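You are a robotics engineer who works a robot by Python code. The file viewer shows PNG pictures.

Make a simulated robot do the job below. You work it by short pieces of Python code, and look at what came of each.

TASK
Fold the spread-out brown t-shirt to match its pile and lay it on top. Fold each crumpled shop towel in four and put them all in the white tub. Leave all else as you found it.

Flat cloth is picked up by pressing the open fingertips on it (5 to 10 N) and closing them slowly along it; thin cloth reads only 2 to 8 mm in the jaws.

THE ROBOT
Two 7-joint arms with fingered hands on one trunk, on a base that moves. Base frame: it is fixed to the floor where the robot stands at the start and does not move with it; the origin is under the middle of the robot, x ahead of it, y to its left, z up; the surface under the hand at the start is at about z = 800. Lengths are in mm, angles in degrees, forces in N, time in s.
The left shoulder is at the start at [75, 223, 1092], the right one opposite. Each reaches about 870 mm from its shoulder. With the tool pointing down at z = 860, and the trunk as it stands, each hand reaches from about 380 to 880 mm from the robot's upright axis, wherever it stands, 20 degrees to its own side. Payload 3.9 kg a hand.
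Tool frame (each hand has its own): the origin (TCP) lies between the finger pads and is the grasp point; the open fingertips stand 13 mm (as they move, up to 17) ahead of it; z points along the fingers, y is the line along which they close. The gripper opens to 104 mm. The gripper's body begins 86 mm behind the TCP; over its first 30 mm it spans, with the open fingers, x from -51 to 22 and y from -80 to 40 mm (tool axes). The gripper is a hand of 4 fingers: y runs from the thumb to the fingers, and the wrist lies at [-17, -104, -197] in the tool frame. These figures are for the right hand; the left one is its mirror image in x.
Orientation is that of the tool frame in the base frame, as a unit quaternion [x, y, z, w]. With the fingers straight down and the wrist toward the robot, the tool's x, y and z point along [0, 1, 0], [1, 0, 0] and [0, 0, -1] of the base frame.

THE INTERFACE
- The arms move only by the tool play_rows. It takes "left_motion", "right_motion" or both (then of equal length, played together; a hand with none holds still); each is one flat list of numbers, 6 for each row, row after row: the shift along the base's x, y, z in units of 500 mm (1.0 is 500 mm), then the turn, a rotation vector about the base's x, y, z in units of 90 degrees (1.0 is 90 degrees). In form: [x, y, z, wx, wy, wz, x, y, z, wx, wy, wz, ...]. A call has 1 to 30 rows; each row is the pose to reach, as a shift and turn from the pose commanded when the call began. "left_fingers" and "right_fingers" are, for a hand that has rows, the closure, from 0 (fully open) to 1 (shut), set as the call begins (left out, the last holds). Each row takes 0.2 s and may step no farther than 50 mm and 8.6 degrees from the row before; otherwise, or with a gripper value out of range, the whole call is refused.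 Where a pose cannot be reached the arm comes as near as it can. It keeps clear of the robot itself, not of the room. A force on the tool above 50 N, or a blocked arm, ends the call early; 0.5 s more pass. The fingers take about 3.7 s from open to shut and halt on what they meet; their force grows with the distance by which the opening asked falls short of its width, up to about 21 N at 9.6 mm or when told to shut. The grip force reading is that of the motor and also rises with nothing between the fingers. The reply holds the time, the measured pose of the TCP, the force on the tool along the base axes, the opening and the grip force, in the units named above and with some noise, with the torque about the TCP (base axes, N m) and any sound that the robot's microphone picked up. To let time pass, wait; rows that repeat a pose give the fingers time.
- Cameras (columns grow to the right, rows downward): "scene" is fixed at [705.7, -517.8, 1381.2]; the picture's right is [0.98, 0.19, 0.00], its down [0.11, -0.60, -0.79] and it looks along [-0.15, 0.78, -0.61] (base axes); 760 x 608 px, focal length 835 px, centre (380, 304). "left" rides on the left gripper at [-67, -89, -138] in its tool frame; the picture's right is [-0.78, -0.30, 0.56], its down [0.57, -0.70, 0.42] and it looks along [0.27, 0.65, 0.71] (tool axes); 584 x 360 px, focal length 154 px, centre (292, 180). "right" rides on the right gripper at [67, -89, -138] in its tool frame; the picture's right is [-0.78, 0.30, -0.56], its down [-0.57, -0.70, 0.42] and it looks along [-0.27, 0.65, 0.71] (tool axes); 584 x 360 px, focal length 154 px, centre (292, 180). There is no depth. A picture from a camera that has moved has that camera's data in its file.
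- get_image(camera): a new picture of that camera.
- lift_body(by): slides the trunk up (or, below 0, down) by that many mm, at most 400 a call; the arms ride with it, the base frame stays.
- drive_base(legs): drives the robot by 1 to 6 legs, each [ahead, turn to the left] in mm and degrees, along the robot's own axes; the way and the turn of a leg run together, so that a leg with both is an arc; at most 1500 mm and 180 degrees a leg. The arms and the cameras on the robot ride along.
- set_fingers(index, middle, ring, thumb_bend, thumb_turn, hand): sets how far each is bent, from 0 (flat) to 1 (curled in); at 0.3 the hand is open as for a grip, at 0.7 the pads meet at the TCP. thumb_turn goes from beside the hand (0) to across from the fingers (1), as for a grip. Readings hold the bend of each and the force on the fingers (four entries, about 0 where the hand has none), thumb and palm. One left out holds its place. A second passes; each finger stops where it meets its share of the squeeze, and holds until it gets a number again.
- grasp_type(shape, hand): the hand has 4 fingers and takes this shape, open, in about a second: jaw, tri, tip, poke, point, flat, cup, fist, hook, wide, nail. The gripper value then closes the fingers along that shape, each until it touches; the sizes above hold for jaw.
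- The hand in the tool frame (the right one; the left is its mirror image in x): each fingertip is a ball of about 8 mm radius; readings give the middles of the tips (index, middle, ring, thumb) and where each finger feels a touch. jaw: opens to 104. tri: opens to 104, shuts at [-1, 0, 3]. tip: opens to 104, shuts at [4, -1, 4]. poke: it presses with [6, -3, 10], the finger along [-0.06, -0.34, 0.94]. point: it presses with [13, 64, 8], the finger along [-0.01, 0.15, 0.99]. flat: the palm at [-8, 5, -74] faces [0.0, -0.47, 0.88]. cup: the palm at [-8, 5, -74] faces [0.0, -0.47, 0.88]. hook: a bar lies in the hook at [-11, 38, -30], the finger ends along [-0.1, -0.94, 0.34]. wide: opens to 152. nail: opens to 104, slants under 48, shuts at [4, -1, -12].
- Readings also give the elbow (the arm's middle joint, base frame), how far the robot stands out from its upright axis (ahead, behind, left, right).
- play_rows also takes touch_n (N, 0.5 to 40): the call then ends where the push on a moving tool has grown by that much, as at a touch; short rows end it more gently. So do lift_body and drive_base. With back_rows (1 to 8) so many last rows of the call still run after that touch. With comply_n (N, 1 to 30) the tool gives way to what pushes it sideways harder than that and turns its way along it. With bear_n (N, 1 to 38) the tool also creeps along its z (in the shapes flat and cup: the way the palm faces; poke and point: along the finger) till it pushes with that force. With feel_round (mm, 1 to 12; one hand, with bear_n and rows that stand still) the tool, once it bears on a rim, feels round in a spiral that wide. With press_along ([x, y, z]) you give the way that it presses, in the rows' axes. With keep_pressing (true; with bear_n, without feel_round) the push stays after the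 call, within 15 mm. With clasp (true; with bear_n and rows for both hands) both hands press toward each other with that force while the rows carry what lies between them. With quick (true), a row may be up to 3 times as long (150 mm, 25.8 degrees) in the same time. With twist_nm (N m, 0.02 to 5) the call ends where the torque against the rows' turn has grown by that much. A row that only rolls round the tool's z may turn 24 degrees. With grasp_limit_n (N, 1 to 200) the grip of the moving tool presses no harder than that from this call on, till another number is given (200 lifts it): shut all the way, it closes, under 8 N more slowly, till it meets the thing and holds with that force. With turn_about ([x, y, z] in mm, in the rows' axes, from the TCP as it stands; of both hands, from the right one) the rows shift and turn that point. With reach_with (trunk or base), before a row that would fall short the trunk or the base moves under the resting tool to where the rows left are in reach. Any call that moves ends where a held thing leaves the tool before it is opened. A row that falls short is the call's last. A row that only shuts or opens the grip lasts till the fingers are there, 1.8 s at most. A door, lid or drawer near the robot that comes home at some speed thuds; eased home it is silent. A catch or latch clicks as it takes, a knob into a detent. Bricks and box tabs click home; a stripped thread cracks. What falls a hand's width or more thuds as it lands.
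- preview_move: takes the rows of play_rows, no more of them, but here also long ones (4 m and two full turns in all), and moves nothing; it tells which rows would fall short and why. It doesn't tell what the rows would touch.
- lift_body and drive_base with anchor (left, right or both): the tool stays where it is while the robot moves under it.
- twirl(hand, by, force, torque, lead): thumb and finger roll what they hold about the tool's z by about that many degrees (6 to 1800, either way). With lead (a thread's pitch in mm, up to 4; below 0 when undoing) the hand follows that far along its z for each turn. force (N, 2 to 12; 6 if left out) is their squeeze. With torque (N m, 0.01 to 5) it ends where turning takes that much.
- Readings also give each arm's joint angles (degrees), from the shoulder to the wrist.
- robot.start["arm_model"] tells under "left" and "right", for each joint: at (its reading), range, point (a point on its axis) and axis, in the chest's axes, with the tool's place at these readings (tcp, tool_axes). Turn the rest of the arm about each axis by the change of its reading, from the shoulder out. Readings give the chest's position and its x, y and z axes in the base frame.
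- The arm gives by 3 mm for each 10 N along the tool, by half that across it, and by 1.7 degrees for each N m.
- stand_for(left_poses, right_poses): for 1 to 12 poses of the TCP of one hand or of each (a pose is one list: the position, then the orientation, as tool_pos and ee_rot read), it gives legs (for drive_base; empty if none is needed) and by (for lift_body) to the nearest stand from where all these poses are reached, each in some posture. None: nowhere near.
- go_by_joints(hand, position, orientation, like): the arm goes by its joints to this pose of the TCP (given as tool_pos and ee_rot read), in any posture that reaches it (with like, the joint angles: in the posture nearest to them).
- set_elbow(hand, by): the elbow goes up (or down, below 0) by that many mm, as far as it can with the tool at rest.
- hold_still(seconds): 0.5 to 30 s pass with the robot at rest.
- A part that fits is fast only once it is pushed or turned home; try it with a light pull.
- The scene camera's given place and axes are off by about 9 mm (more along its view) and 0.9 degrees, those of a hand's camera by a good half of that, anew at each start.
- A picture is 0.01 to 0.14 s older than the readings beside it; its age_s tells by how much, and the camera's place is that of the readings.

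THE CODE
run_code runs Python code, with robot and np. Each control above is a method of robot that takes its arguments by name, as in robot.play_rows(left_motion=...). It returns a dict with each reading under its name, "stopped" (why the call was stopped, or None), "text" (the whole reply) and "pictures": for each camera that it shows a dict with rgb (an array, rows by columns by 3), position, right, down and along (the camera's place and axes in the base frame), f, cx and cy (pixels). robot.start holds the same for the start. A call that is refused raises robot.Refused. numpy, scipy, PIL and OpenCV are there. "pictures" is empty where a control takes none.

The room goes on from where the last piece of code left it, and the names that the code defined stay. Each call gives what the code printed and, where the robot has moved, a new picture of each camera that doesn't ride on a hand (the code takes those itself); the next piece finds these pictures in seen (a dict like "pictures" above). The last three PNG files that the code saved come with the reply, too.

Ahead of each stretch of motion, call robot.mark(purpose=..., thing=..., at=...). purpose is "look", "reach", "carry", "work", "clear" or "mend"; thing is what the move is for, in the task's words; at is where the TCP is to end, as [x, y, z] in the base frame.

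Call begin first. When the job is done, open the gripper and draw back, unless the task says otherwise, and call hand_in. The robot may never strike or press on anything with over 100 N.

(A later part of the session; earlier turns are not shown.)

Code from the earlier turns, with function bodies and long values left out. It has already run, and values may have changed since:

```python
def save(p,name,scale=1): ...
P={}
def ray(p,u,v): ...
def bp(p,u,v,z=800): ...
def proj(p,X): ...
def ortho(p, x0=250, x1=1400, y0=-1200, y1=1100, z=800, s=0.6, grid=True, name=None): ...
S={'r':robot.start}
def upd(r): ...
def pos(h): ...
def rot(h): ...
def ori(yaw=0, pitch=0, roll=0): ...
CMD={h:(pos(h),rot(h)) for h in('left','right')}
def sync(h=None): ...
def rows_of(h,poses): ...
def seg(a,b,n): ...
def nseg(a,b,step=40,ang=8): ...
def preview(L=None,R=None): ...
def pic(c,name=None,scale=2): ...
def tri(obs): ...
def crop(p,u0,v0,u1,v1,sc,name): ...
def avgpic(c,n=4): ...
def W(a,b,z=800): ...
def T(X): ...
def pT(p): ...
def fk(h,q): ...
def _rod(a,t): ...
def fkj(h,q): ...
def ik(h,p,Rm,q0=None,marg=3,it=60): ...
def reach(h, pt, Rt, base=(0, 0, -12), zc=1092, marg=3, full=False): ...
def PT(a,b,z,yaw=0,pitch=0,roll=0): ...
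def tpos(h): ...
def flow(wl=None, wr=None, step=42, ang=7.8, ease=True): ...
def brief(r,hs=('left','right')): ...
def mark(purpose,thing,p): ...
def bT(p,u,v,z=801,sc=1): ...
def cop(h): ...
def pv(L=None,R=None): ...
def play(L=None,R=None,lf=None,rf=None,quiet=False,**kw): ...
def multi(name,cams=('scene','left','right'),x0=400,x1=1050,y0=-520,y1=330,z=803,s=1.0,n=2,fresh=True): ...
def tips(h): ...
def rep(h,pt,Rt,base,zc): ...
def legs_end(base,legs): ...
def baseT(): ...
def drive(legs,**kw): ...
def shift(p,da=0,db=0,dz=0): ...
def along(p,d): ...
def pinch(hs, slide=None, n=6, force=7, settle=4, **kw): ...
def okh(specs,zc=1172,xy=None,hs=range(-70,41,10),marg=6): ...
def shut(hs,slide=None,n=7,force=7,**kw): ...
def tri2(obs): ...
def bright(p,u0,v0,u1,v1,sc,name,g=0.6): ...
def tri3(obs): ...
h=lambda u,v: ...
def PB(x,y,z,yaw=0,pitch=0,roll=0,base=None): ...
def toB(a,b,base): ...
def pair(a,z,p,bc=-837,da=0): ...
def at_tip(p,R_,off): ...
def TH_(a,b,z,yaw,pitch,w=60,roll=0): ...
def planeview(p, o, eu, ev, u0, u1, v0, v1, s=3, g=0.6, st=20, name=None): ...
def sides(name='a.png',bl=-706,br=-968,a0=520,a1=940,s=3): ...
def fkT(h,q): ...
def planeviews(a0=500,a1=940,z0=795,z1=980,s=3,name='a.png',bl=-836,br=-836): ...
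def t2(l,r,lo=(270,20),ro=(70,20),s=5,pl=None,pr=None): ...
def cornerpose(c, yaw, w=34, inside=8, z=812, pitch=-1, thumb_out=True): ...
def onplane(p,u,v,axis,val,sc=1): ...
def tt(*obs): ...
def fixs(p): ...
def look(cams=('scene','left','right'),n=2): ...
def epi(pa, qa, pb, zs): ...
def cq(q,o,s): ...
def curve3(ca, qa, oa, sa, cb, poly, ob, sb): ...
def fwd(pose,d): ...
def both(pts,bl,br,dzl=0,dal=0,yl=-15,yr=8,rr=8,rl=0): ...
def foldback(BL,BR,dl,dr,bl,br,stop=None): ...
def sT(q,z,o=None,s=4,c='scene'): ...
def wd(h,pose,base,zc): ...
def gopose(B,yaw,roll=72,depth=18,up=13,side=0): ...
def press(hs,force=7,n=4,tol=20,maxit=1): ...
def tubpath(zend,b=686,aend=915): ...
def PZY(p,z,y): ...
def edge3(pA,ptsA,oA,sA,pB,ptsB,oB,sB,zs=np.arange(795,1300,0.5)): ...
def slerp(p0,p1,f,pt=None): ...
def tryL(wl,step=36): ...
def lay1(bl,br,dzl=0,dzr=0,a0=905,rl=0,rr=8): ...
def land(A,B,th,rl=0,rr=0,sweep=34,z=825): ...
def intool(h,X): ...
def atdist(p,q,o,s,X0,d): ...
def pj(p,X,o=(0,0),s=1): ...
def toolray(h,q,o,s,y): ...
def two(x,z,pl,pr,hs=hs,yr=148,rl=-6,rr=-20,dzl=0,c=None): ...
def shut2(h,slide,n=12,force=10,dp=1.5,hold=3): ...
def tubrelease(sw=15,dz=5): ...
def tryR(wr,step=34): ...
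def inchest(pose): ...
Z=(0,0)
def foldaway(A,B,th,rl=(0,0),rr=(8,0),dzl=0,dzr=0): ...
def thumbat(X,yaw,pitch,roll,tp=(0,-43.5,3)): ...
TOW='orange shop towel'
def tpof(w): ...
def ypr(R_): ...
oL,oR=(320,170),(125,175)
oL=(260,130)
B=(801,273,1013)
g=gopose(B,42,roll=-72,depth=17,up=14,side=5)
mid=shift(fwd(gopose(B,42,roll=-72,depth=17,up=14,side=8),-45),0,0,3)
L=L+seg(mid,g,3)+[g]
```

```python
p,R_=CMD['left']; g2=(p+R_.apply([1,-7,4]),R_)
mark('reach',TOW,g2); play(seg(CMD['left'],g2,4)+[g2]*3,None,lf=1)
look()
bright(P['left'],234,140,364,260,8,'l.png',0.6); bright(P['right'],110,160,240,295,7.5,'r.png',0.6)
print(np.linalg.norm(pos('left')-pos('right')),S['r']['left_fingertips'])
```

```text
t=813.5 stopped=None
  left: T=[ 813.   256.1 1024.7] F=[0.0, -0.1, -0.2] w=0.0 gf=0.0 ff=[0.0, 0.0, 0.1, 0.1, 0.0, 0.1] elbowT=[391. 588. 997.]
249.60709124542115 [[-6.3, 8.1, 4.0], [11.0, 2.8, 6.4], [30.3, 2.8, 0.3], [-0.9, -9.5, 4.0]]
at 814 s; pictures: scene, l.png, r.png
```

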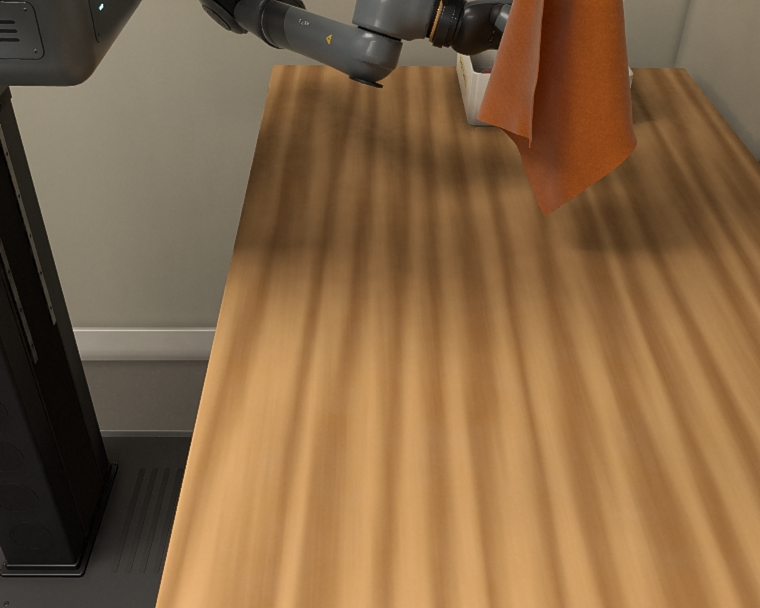

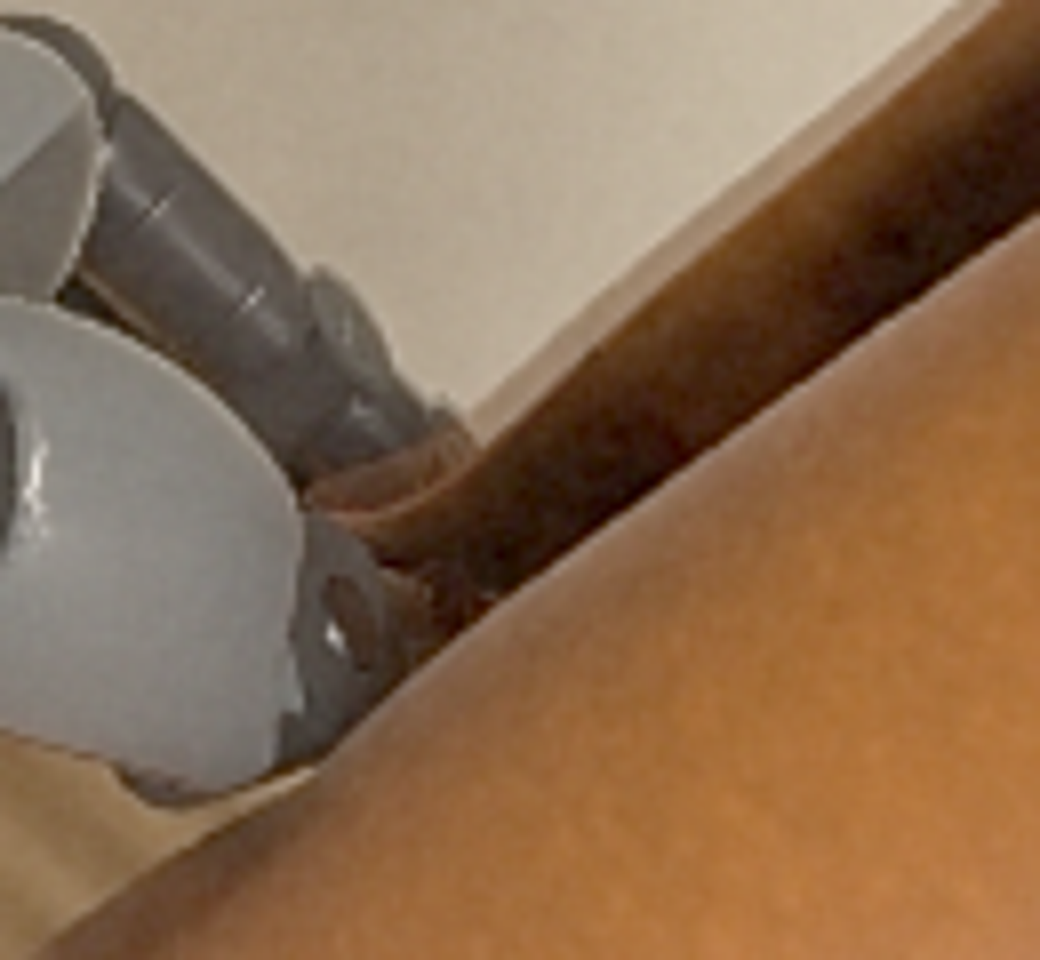

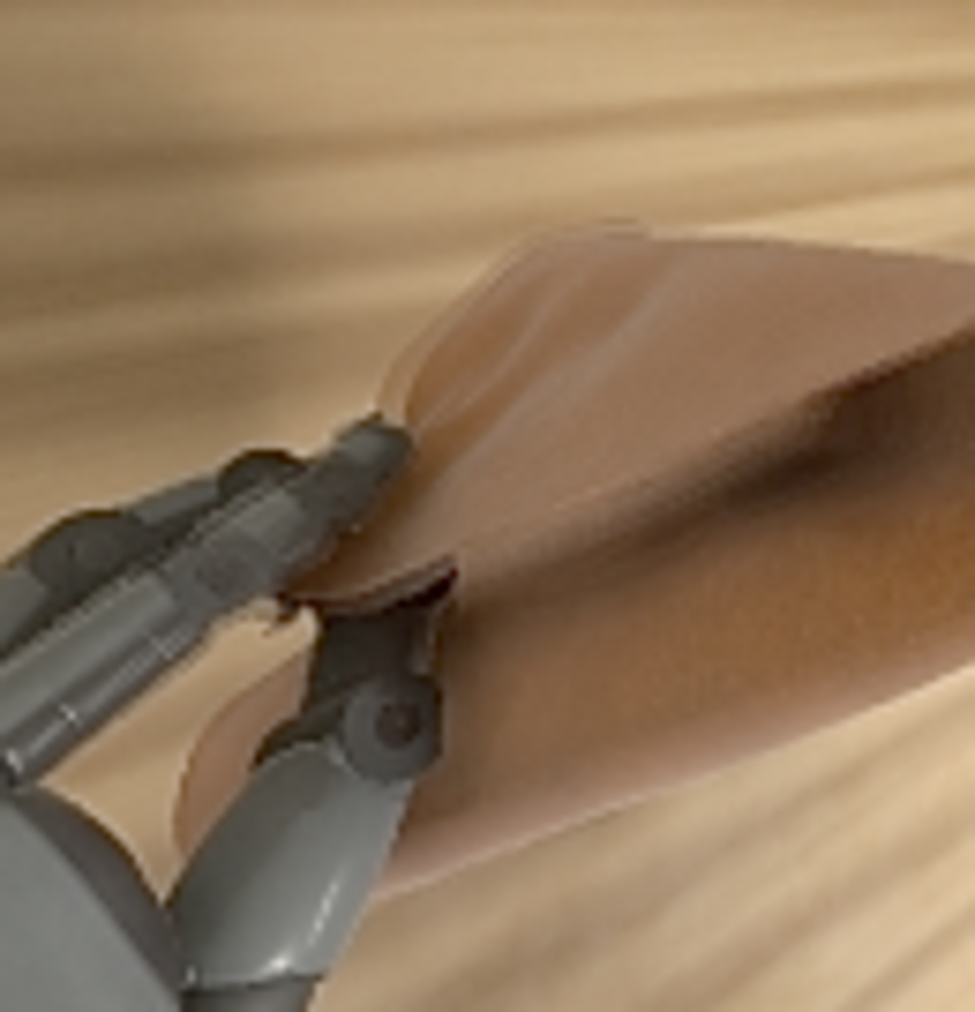

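```python
wl=[PT(815,285,1038,33,3,-60),PT(825,315,1066,20,7,-42),PT(840,328,1110,7,11,-20),PT(850,325,1150,-3,14,-4)]
wr=[PT(797,165,1256,-42,7,-14),PT(815,118,1225,-26,10,-6),PT(836,82,1186,-10,12,2),PT(850,64,1152,3,14,8)]
L,R=flow(wl,wr,step=22)
print([round(np.linalg.norm(a[0]-b[0])) for a,b in zip(L,R)])
if pv(L,R):
    mark('work',TOW,R[-1]); play(L+[L[-1]]*2,R+[R[-1]]*2)
look(n=1); look(n=1)
save(P['scene'],'s.png',1.2); save(P['left'],'l.png',2); save(P['right'],'r.png',2)
```

```text
[249, 249, 250, 251, 253, 254, 255, 257, 257, 258, 260, 261]
every row is in reach
t=819.5 stopped=None
  left: T=[ 849.8  325.  1149.4] F=[0.6, -0.1, 0.0] w=0.0 gf=21.1 ff=[0.1, 0.0, 0.1, 0.0, 0.0, 0.1] elbowT=[ 506.  637. 1220.]
  right: T=[ 849.4   64.8 1152.4] F=[-1.2, -0.2, -0.2] w=0.0 gf=21.3 ff=[0.1, 0.1, 0.1, 0.1, 0.0, 0.1] elbowT=[ 434. -196. 1386.]
at 820 s; pictures: scene, s.png, l.png, r.png
```

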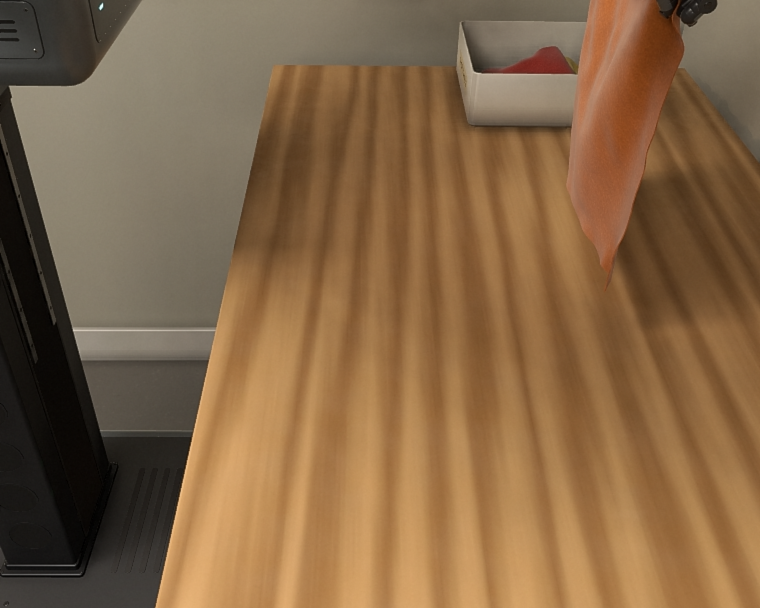

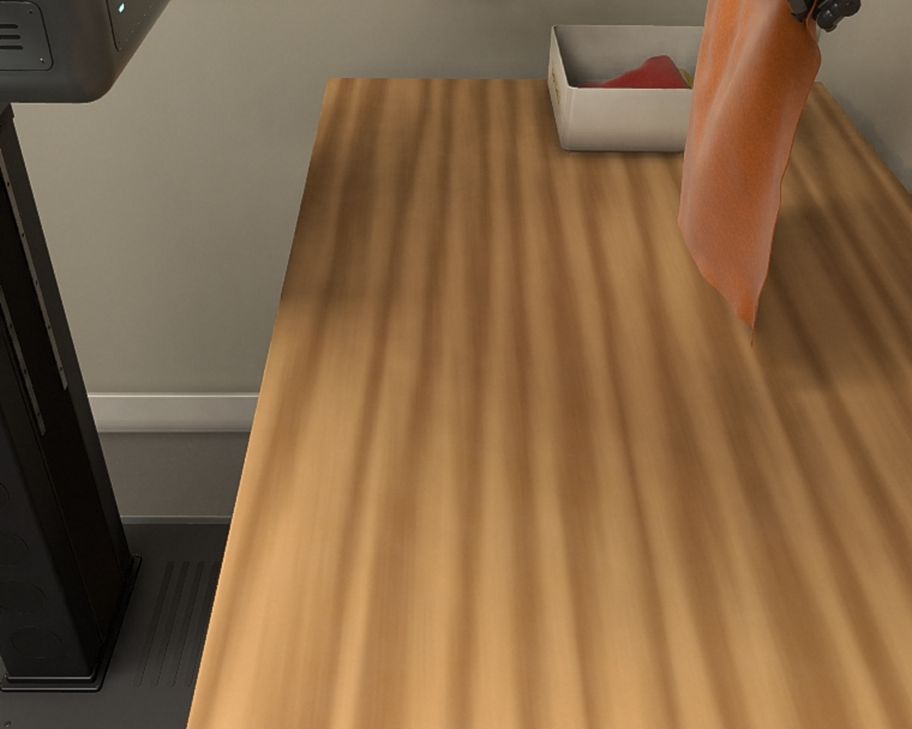

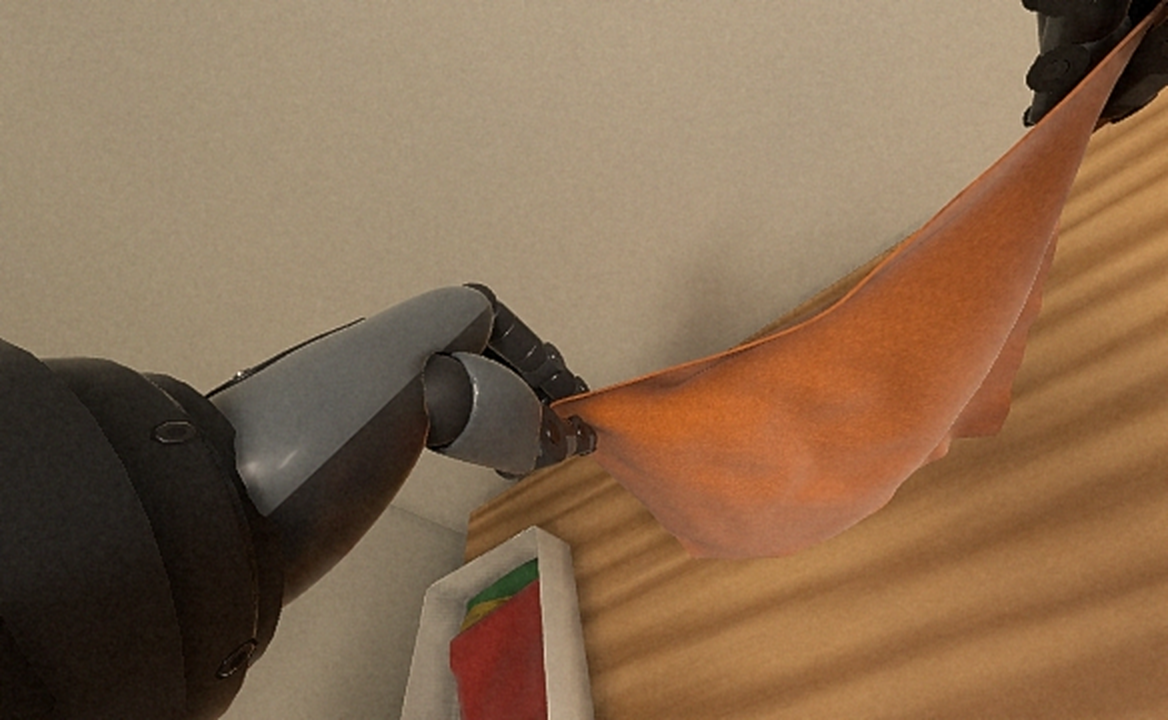

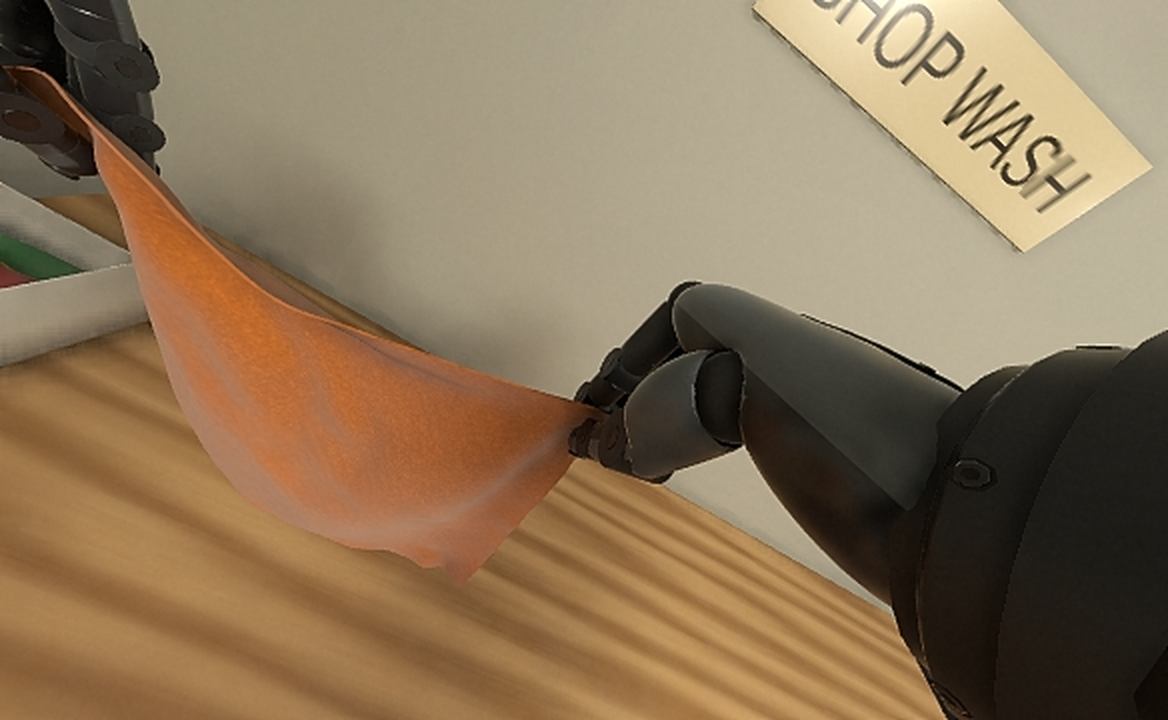

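```python
look(n=2)
bright(P['right'],0,20,320,300,3.6,'r.png',0.7); bright(P['left'],270,0,584,300,3.6,'l.png',0.7); bright(P['scene'],520,0,760,300,3.6,'s.png',0.7)
for q in [(695,557),(790,554),(998,437)]: print(q,[bT(P['left'],*q,z,2) for z in (850,870)])
print('BR',tt(('right',(463,586),Z,2),('left',(998,437),Z,2),('scene',(608,290),Z,1)))
```

```text
(695, 557) [array([869.3, 363.5, 850. ]), array([862.5, 359.1, 870. ])]
(790, 554) [array([834.7, 271.1, 850. ]), array([829.5, 271.1, 870. ])]
(998, 437) [array([848.,  54., 850.]), array([842.2,  64.5, 870. ])]
BR (array([840.,  50., 850.]), [[-2.4, -1.7], [8.2, 2.2], [7.0, 0.4]])
at 821 s; pictures: r.png, l.png, s.png
```

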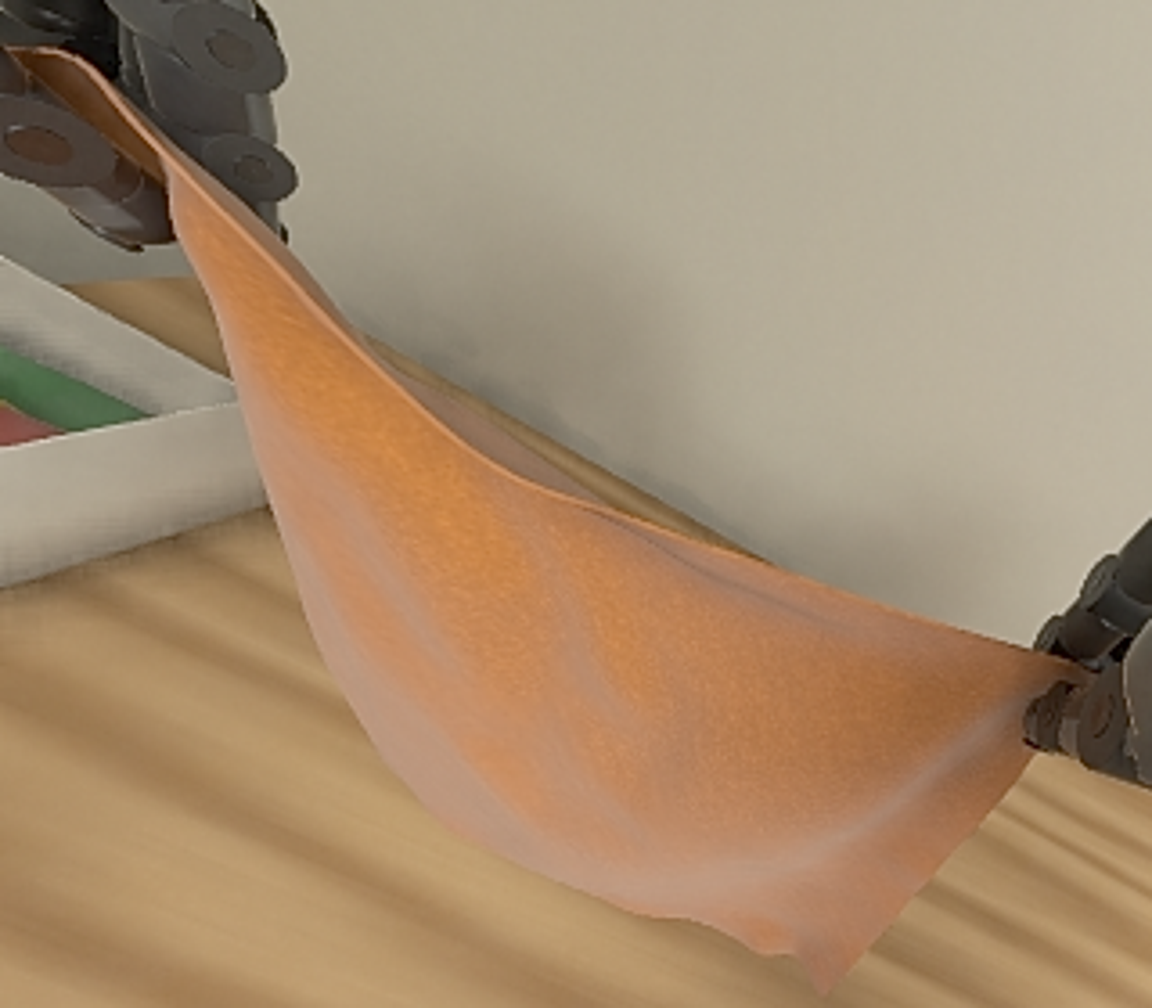

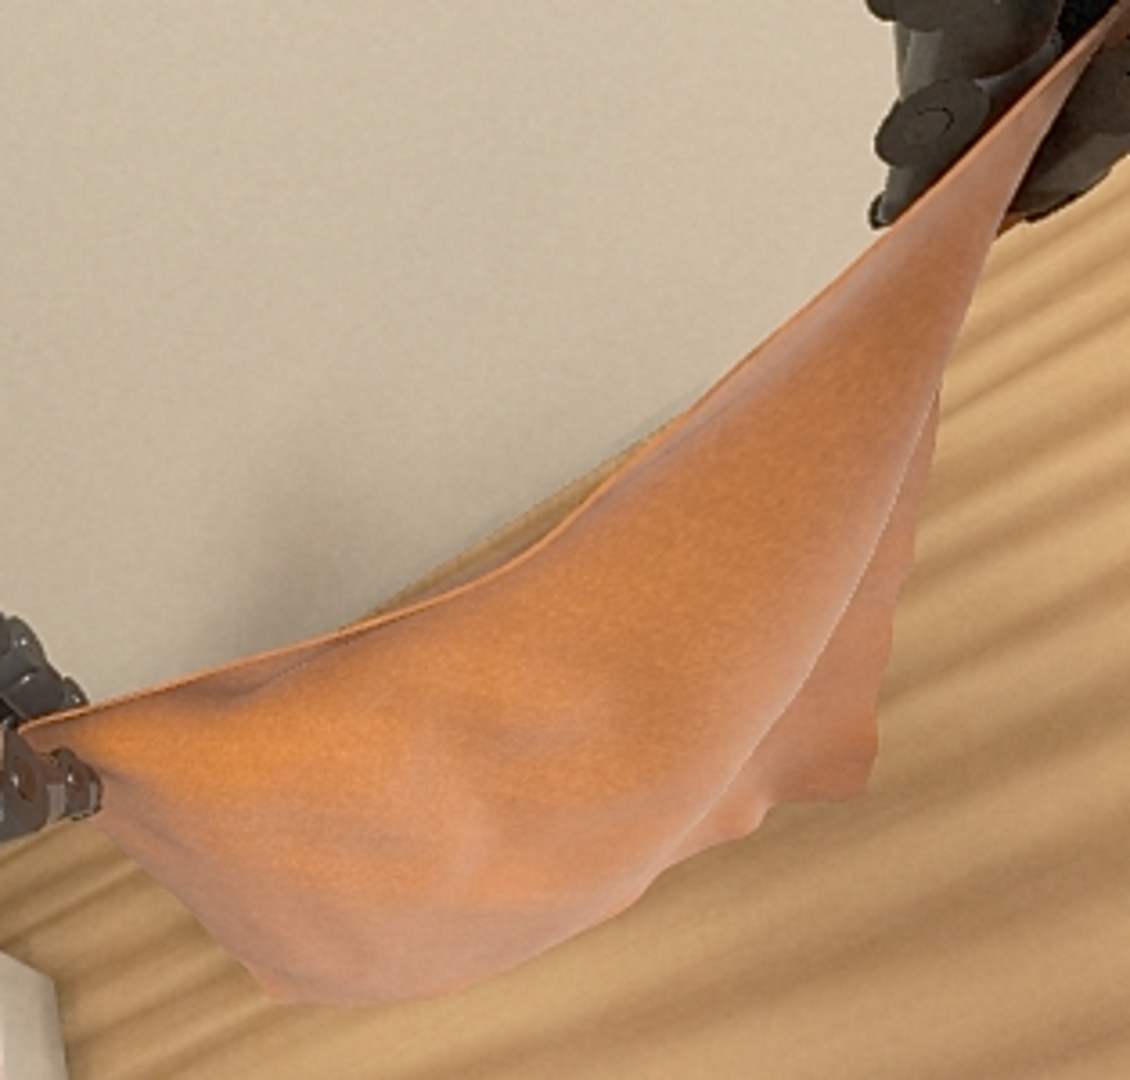

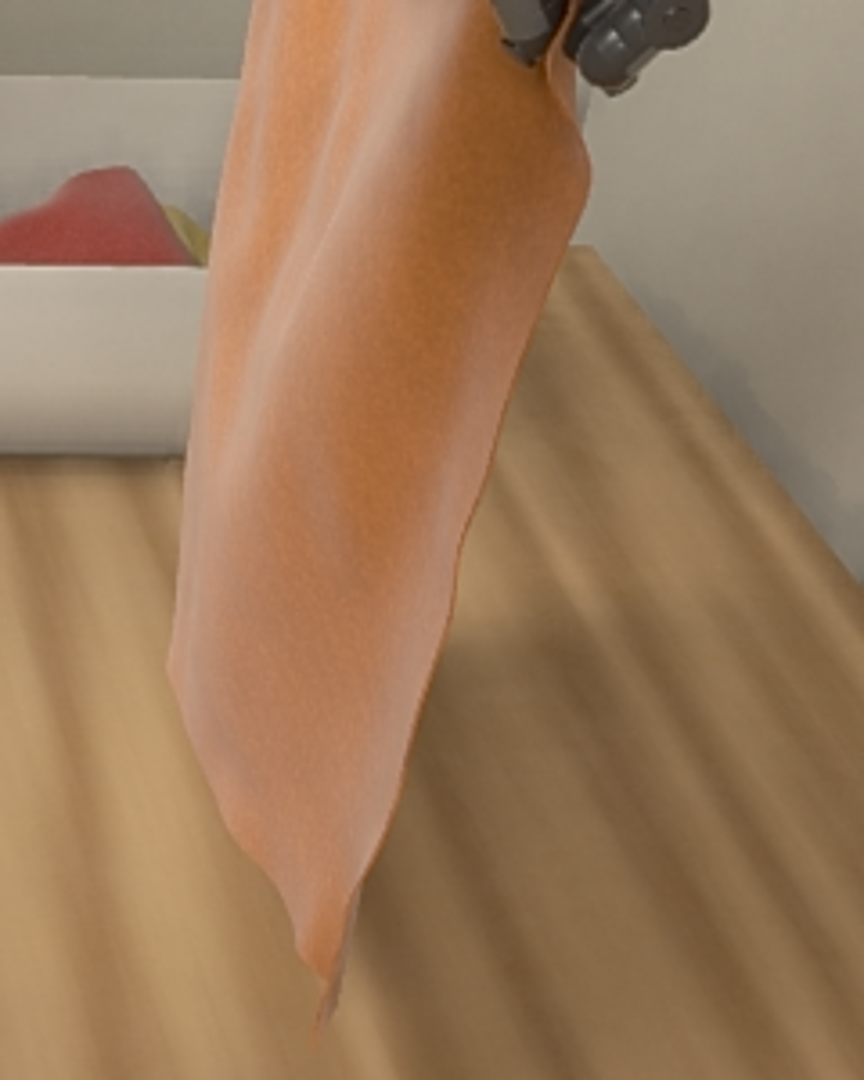

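```python
print(S['r']['right_joint angles'])
for a0,bl,rr in [(865,318,8),(875,318,8),(885,318,8)]:
    L,R=lay1(bl,bl-266,dzl=-12,dzr=0,a0=a0,rl=-4,rr=rr); print(a0,end=' ')
    if pv(L,R): break
else: L=None
if L:
    mark('work',TOW,R[-1]); play(L,R)
look()
save(P['scene'],'s.png',1.5); save(P['left'],'l.png',2); save(P['right'],'r.png',2)
```

```text
[118.0, 77.6, -118.0, 117.2, 56.6, -38.0, 86.2]
865 every row is in reach
t=827.6 stopped=None
  left: T=[609.8 317.9 914.4] F=[0.7, 0.1, 0.2] w=0.0 gf=20.9 ff=[0.0, 0.0, 0.1, 0.1, 0.0, 0.0] elbowT=[ 385.  686. 1095.]
  right: T=[609.3  52.5 927.3] F=[-0.4, -0.3, -0.4] w=0.0 gf=21.4 ff=[0.0, 0.1, 0.0, 0.1, 0.0, 0.0] elbowT=[185.   7. 943.]
at 828 s; pictures: scene, s.png, l.png, r.png
```

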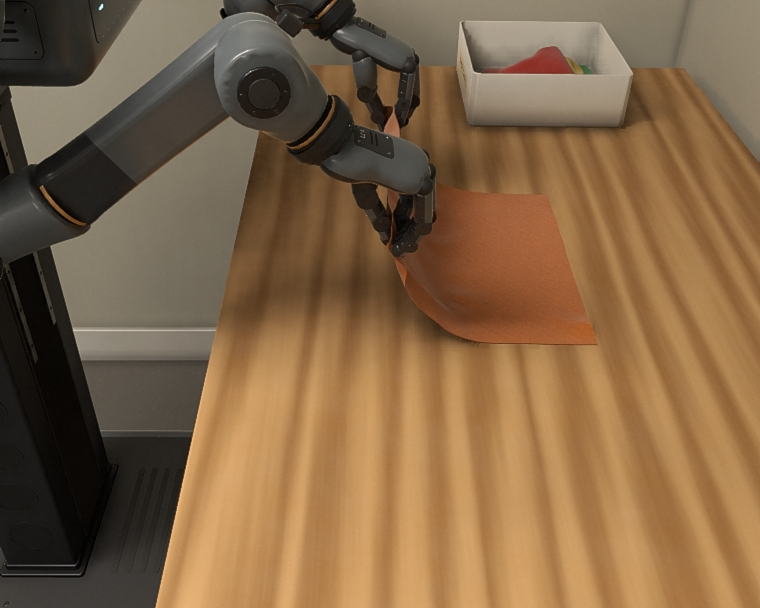

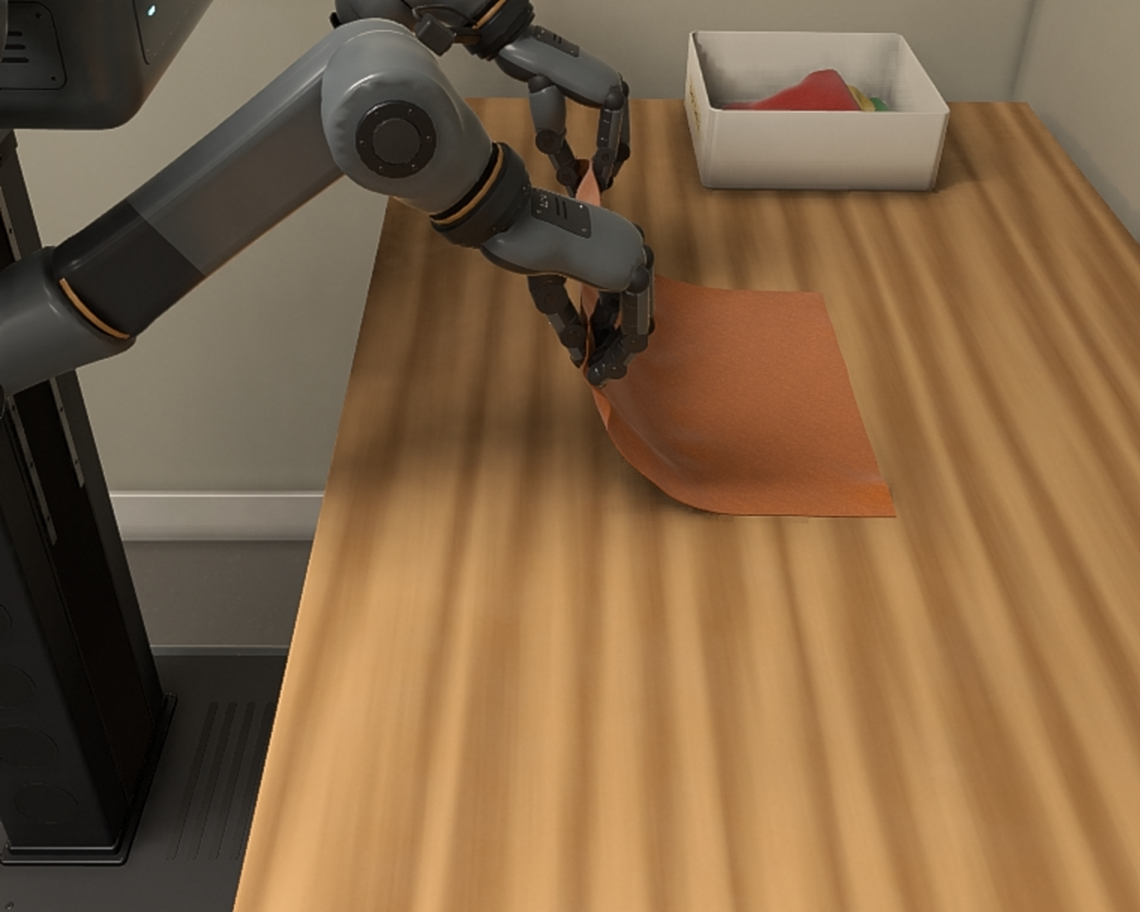

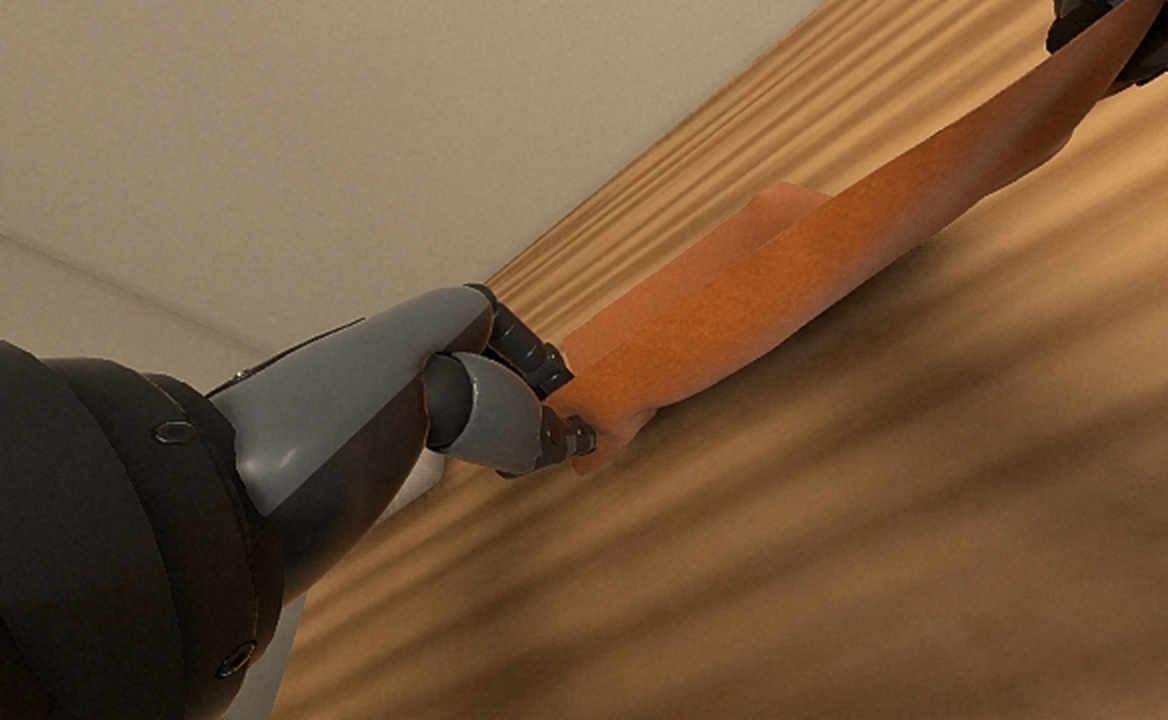

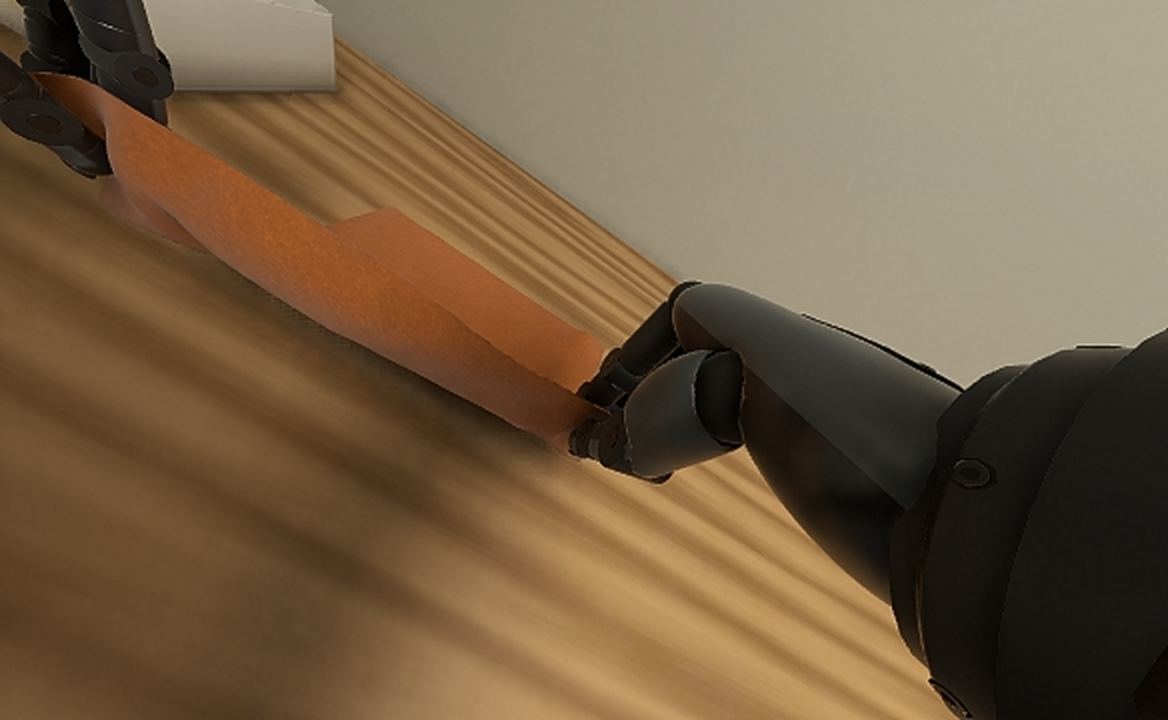

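```python
for q in [(822,294),(895,517),(730,515),(700,287)]: print(q,bT(P['scene'],*q,z=802,sc=1.5))
print(bT(P['right'],390,207,802,2),bT(P['left'],783,182,802,2),bT(P['left'],563,346,802,2))
print('top edge'); edge3(P['right'],[(33,73),(75,76),(110,97),(165,128),(250,180)],Z,2,P['left'],[(520,415),(543,400),(573,378),(650,325),(760,250),(835,197),(940,130)],Z,2)
bright(P['scene'],350,80,450,180,9,'s.png',0.7)
```

```text
(822, 294) [822.9 329.  802. ]
(895, 517) [820.6  18.5 802. ]
(730, 515) [703.7  23.3 802. ]
(700, 287) [713.6 343.9 802. ]
[823.4 340.1 802. ] [822.1  32.5 802. ] [816.6 351.  802. ]
top edge
(33, 73) [563. 229. 992.] 0.1
(75, 76) [602. 297. 954.] 0.0
(110, 97) [605. 290. 951.] 0.0
(165, 128) [618. 291. 939.] 0.0
(250, 180) [624. 260. 933.] 0.1
at 828 s; pictures: s.png
```

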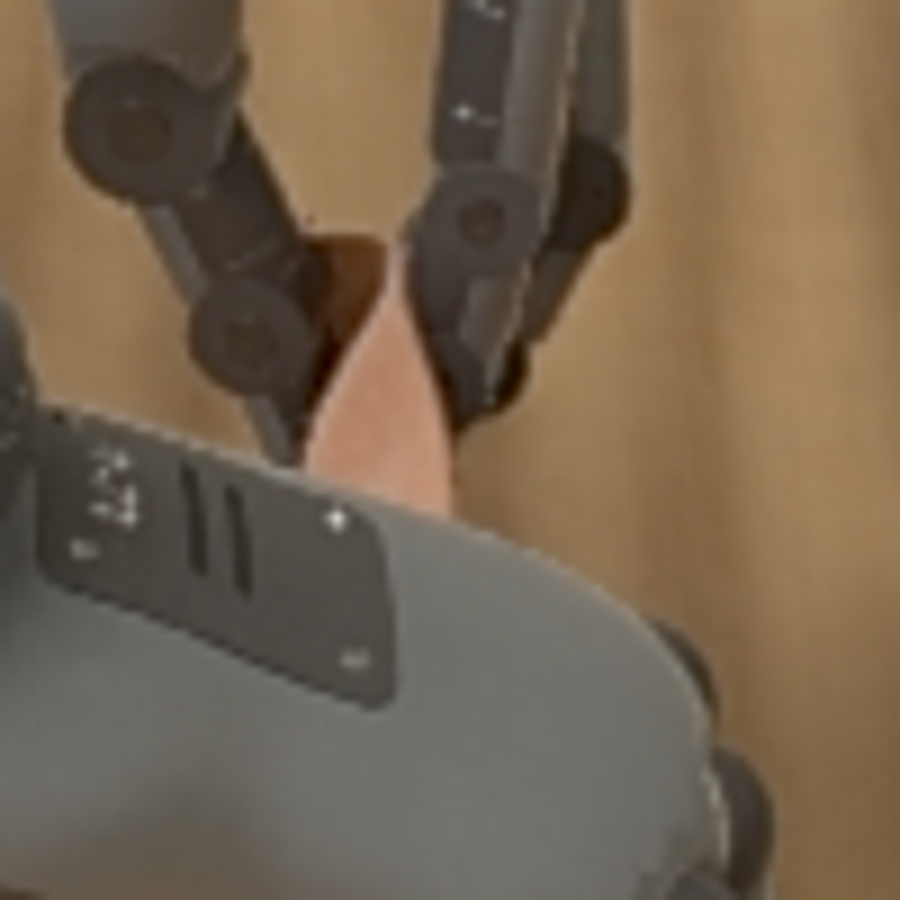

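```python
A,B,th=(784,309),(796,44),-1
L,R=foldaway(A,B,th,rl=(-4,0),dzl=-13)
print([round(np.linalg.norm(a[0]-b[0])) for a,b in zip(L,R)])
if pv(L,R):
    mark('work',TOW,R[-1]); play(L,R)
look()
so=(340,100)
bright(P['scene'],340,100,660,380,3.6,'s.png',0.7); save(P['left'],'l.png',2); save(P['right'],'r.png',2)
```

```text
[266, 265, 265, 265, 265, 265, 265, 265, 265]
every row is in reach
t=830.2 stopped=None
  left: T=[771.9 308.8 845.9] F=[-0.1, -0.1, 0.2] w=0.0 gf=20.7 ff=[0.0, 0.0, 0.0, 0.1, 0.1, 0.1] elbowT=[ 500.  581. 1090.]
  right: T=[782.9  45.6 847. ] F=[-0.4, -0.1, -0.5] w=0.0 gf=20.9 ff=[0.0, 0.0, 0.0, 0.1, 0.0, 0.1] elbowT=[420. -35. 979.]
at 830 s; pictures: scene, s.png, l.png, r.png
```

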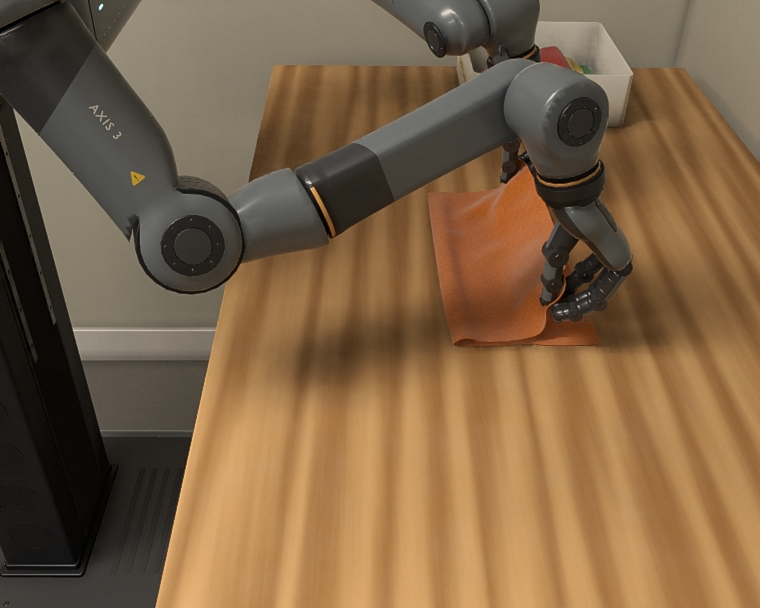

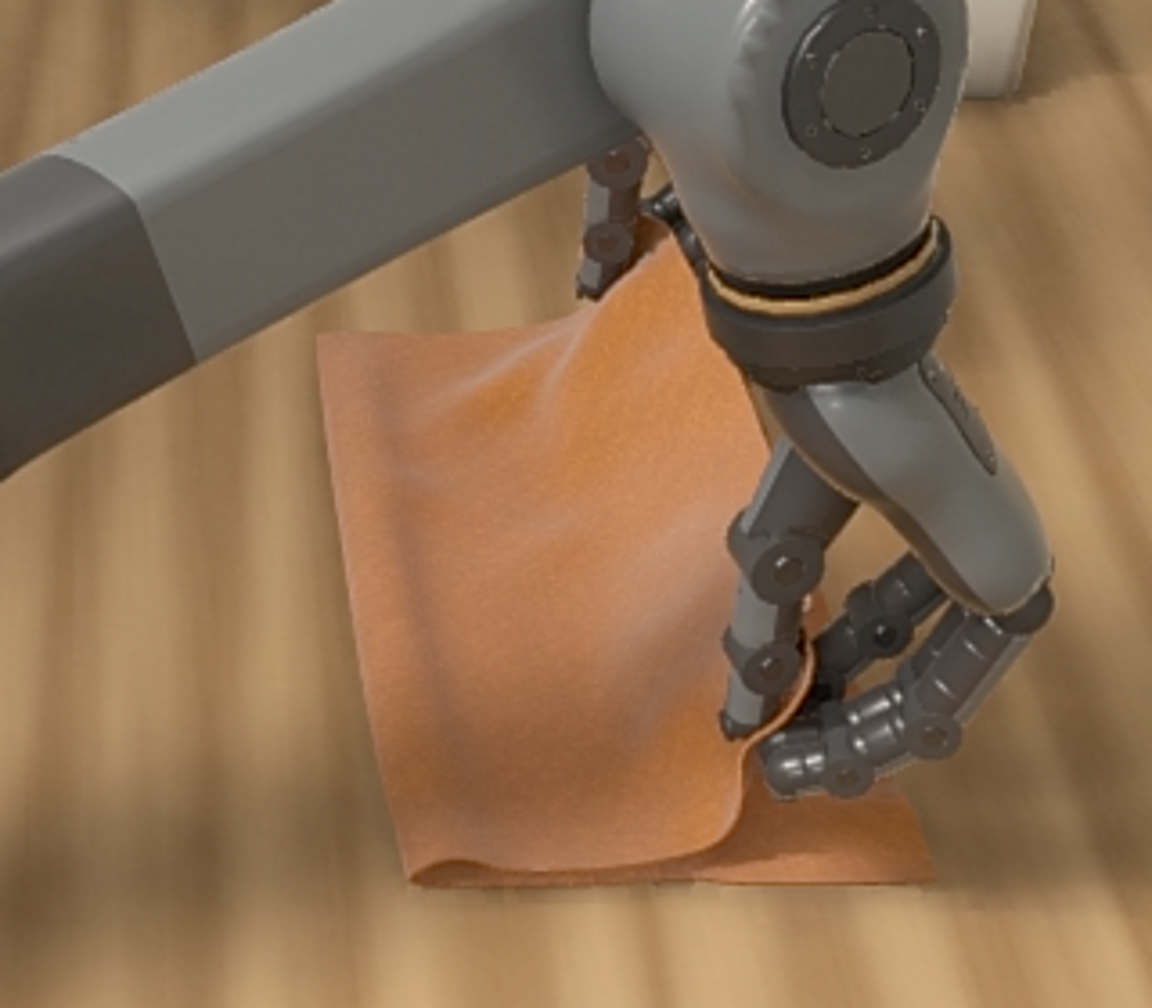

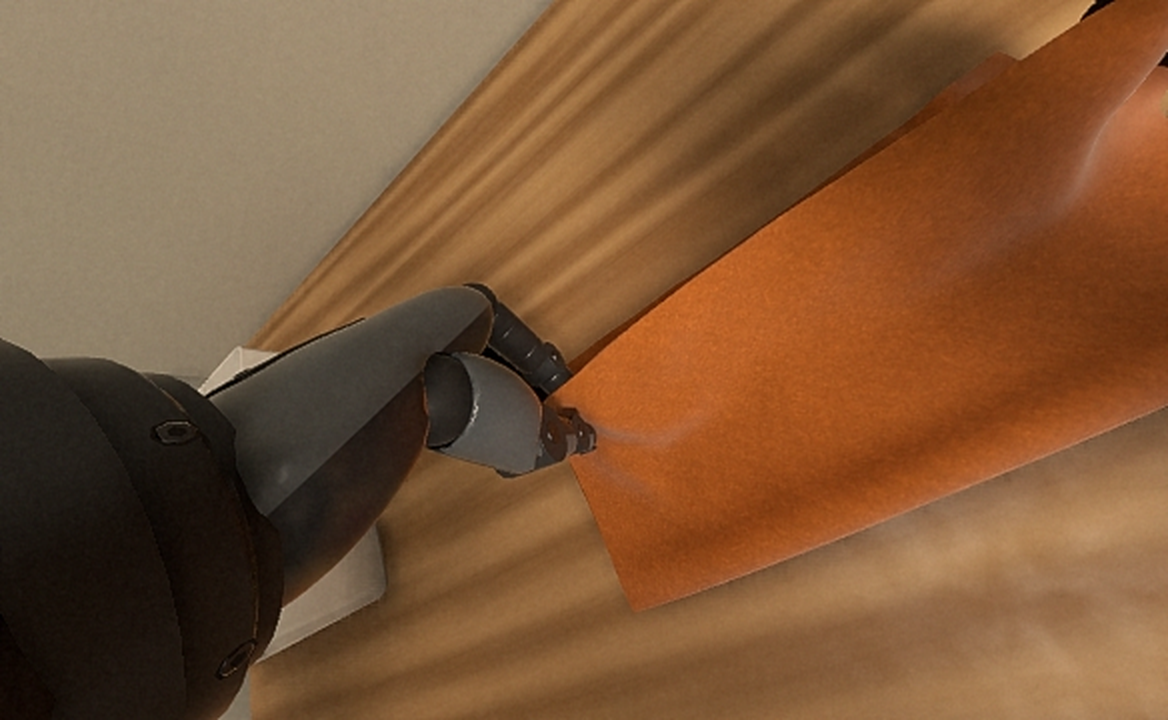

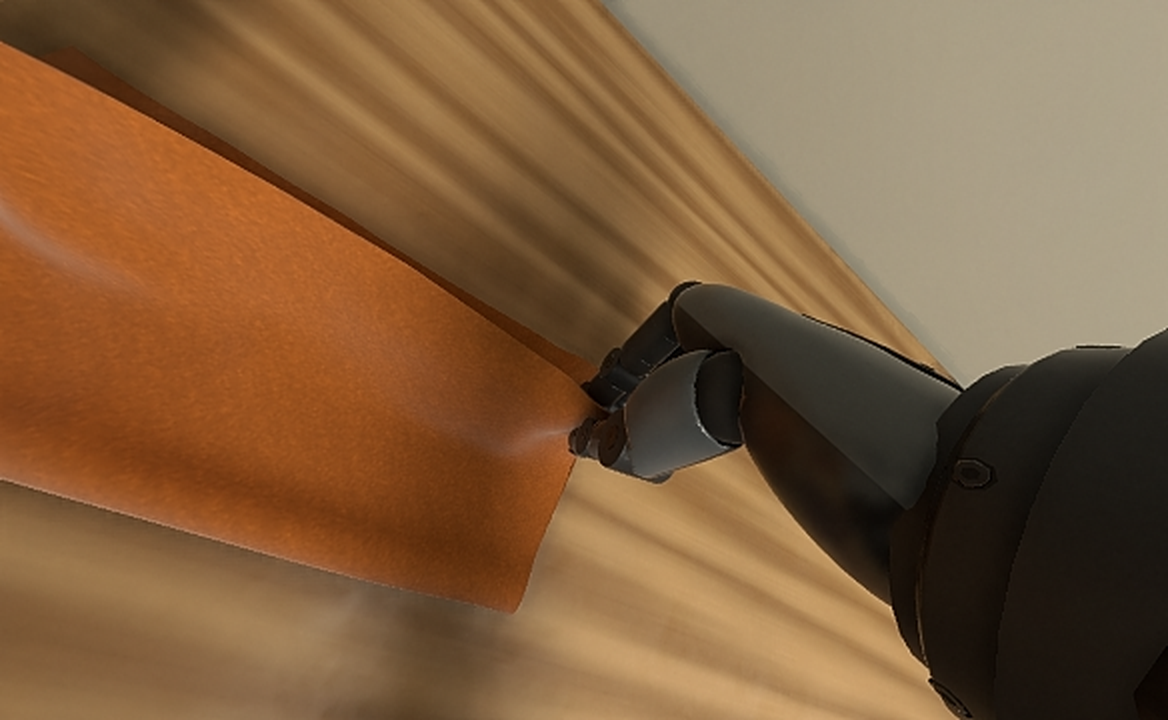

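```python
for q,z in [((410,882),802),((318,333),804),((935,882),802)]: print(q,sT(q,z,so,3.6))
print(bT(P['right'],514,613,802,2),bT(P['left'],638,611,803,2))
land((783,309),(796,43),-1,sweep=42)
look()
bright(P['scene'],340,100,660,380,3.6,'s.png',0.7); save(P['left'],'l.png',2); save(P['right'],'r.png',2)
```

```text
(410, 882) [668.  22. 802.]
(318, 333) [660. 339. 804.]
(935, 882) [824.  18. 802.]
[671.7  19.7 802. ] [664.9 347.6 803. ]
every row is in reach
t=834.3 stopped=None
  left: T=[828.6 316.4 863. ] F=[0.3, 0.0, 0.2] w=24.3 gf=0.2 ff=[0.0, 0.1, 0.1, 0.0, 0.0, 0.0] elbowT=[ 507.  580. 1101.]
  right: T=[841.9  33.8 862.6] F=[-0.7, -0.2, -0.7] w=23.7 gf=0.0 ff=[0.0, 0.1, 0.0, 0.0, 0.1, 0.1] elbowT=[ 478.  -28. 1022.]
at 834 s; pictures: scene, s.png, l.png, r.png
```

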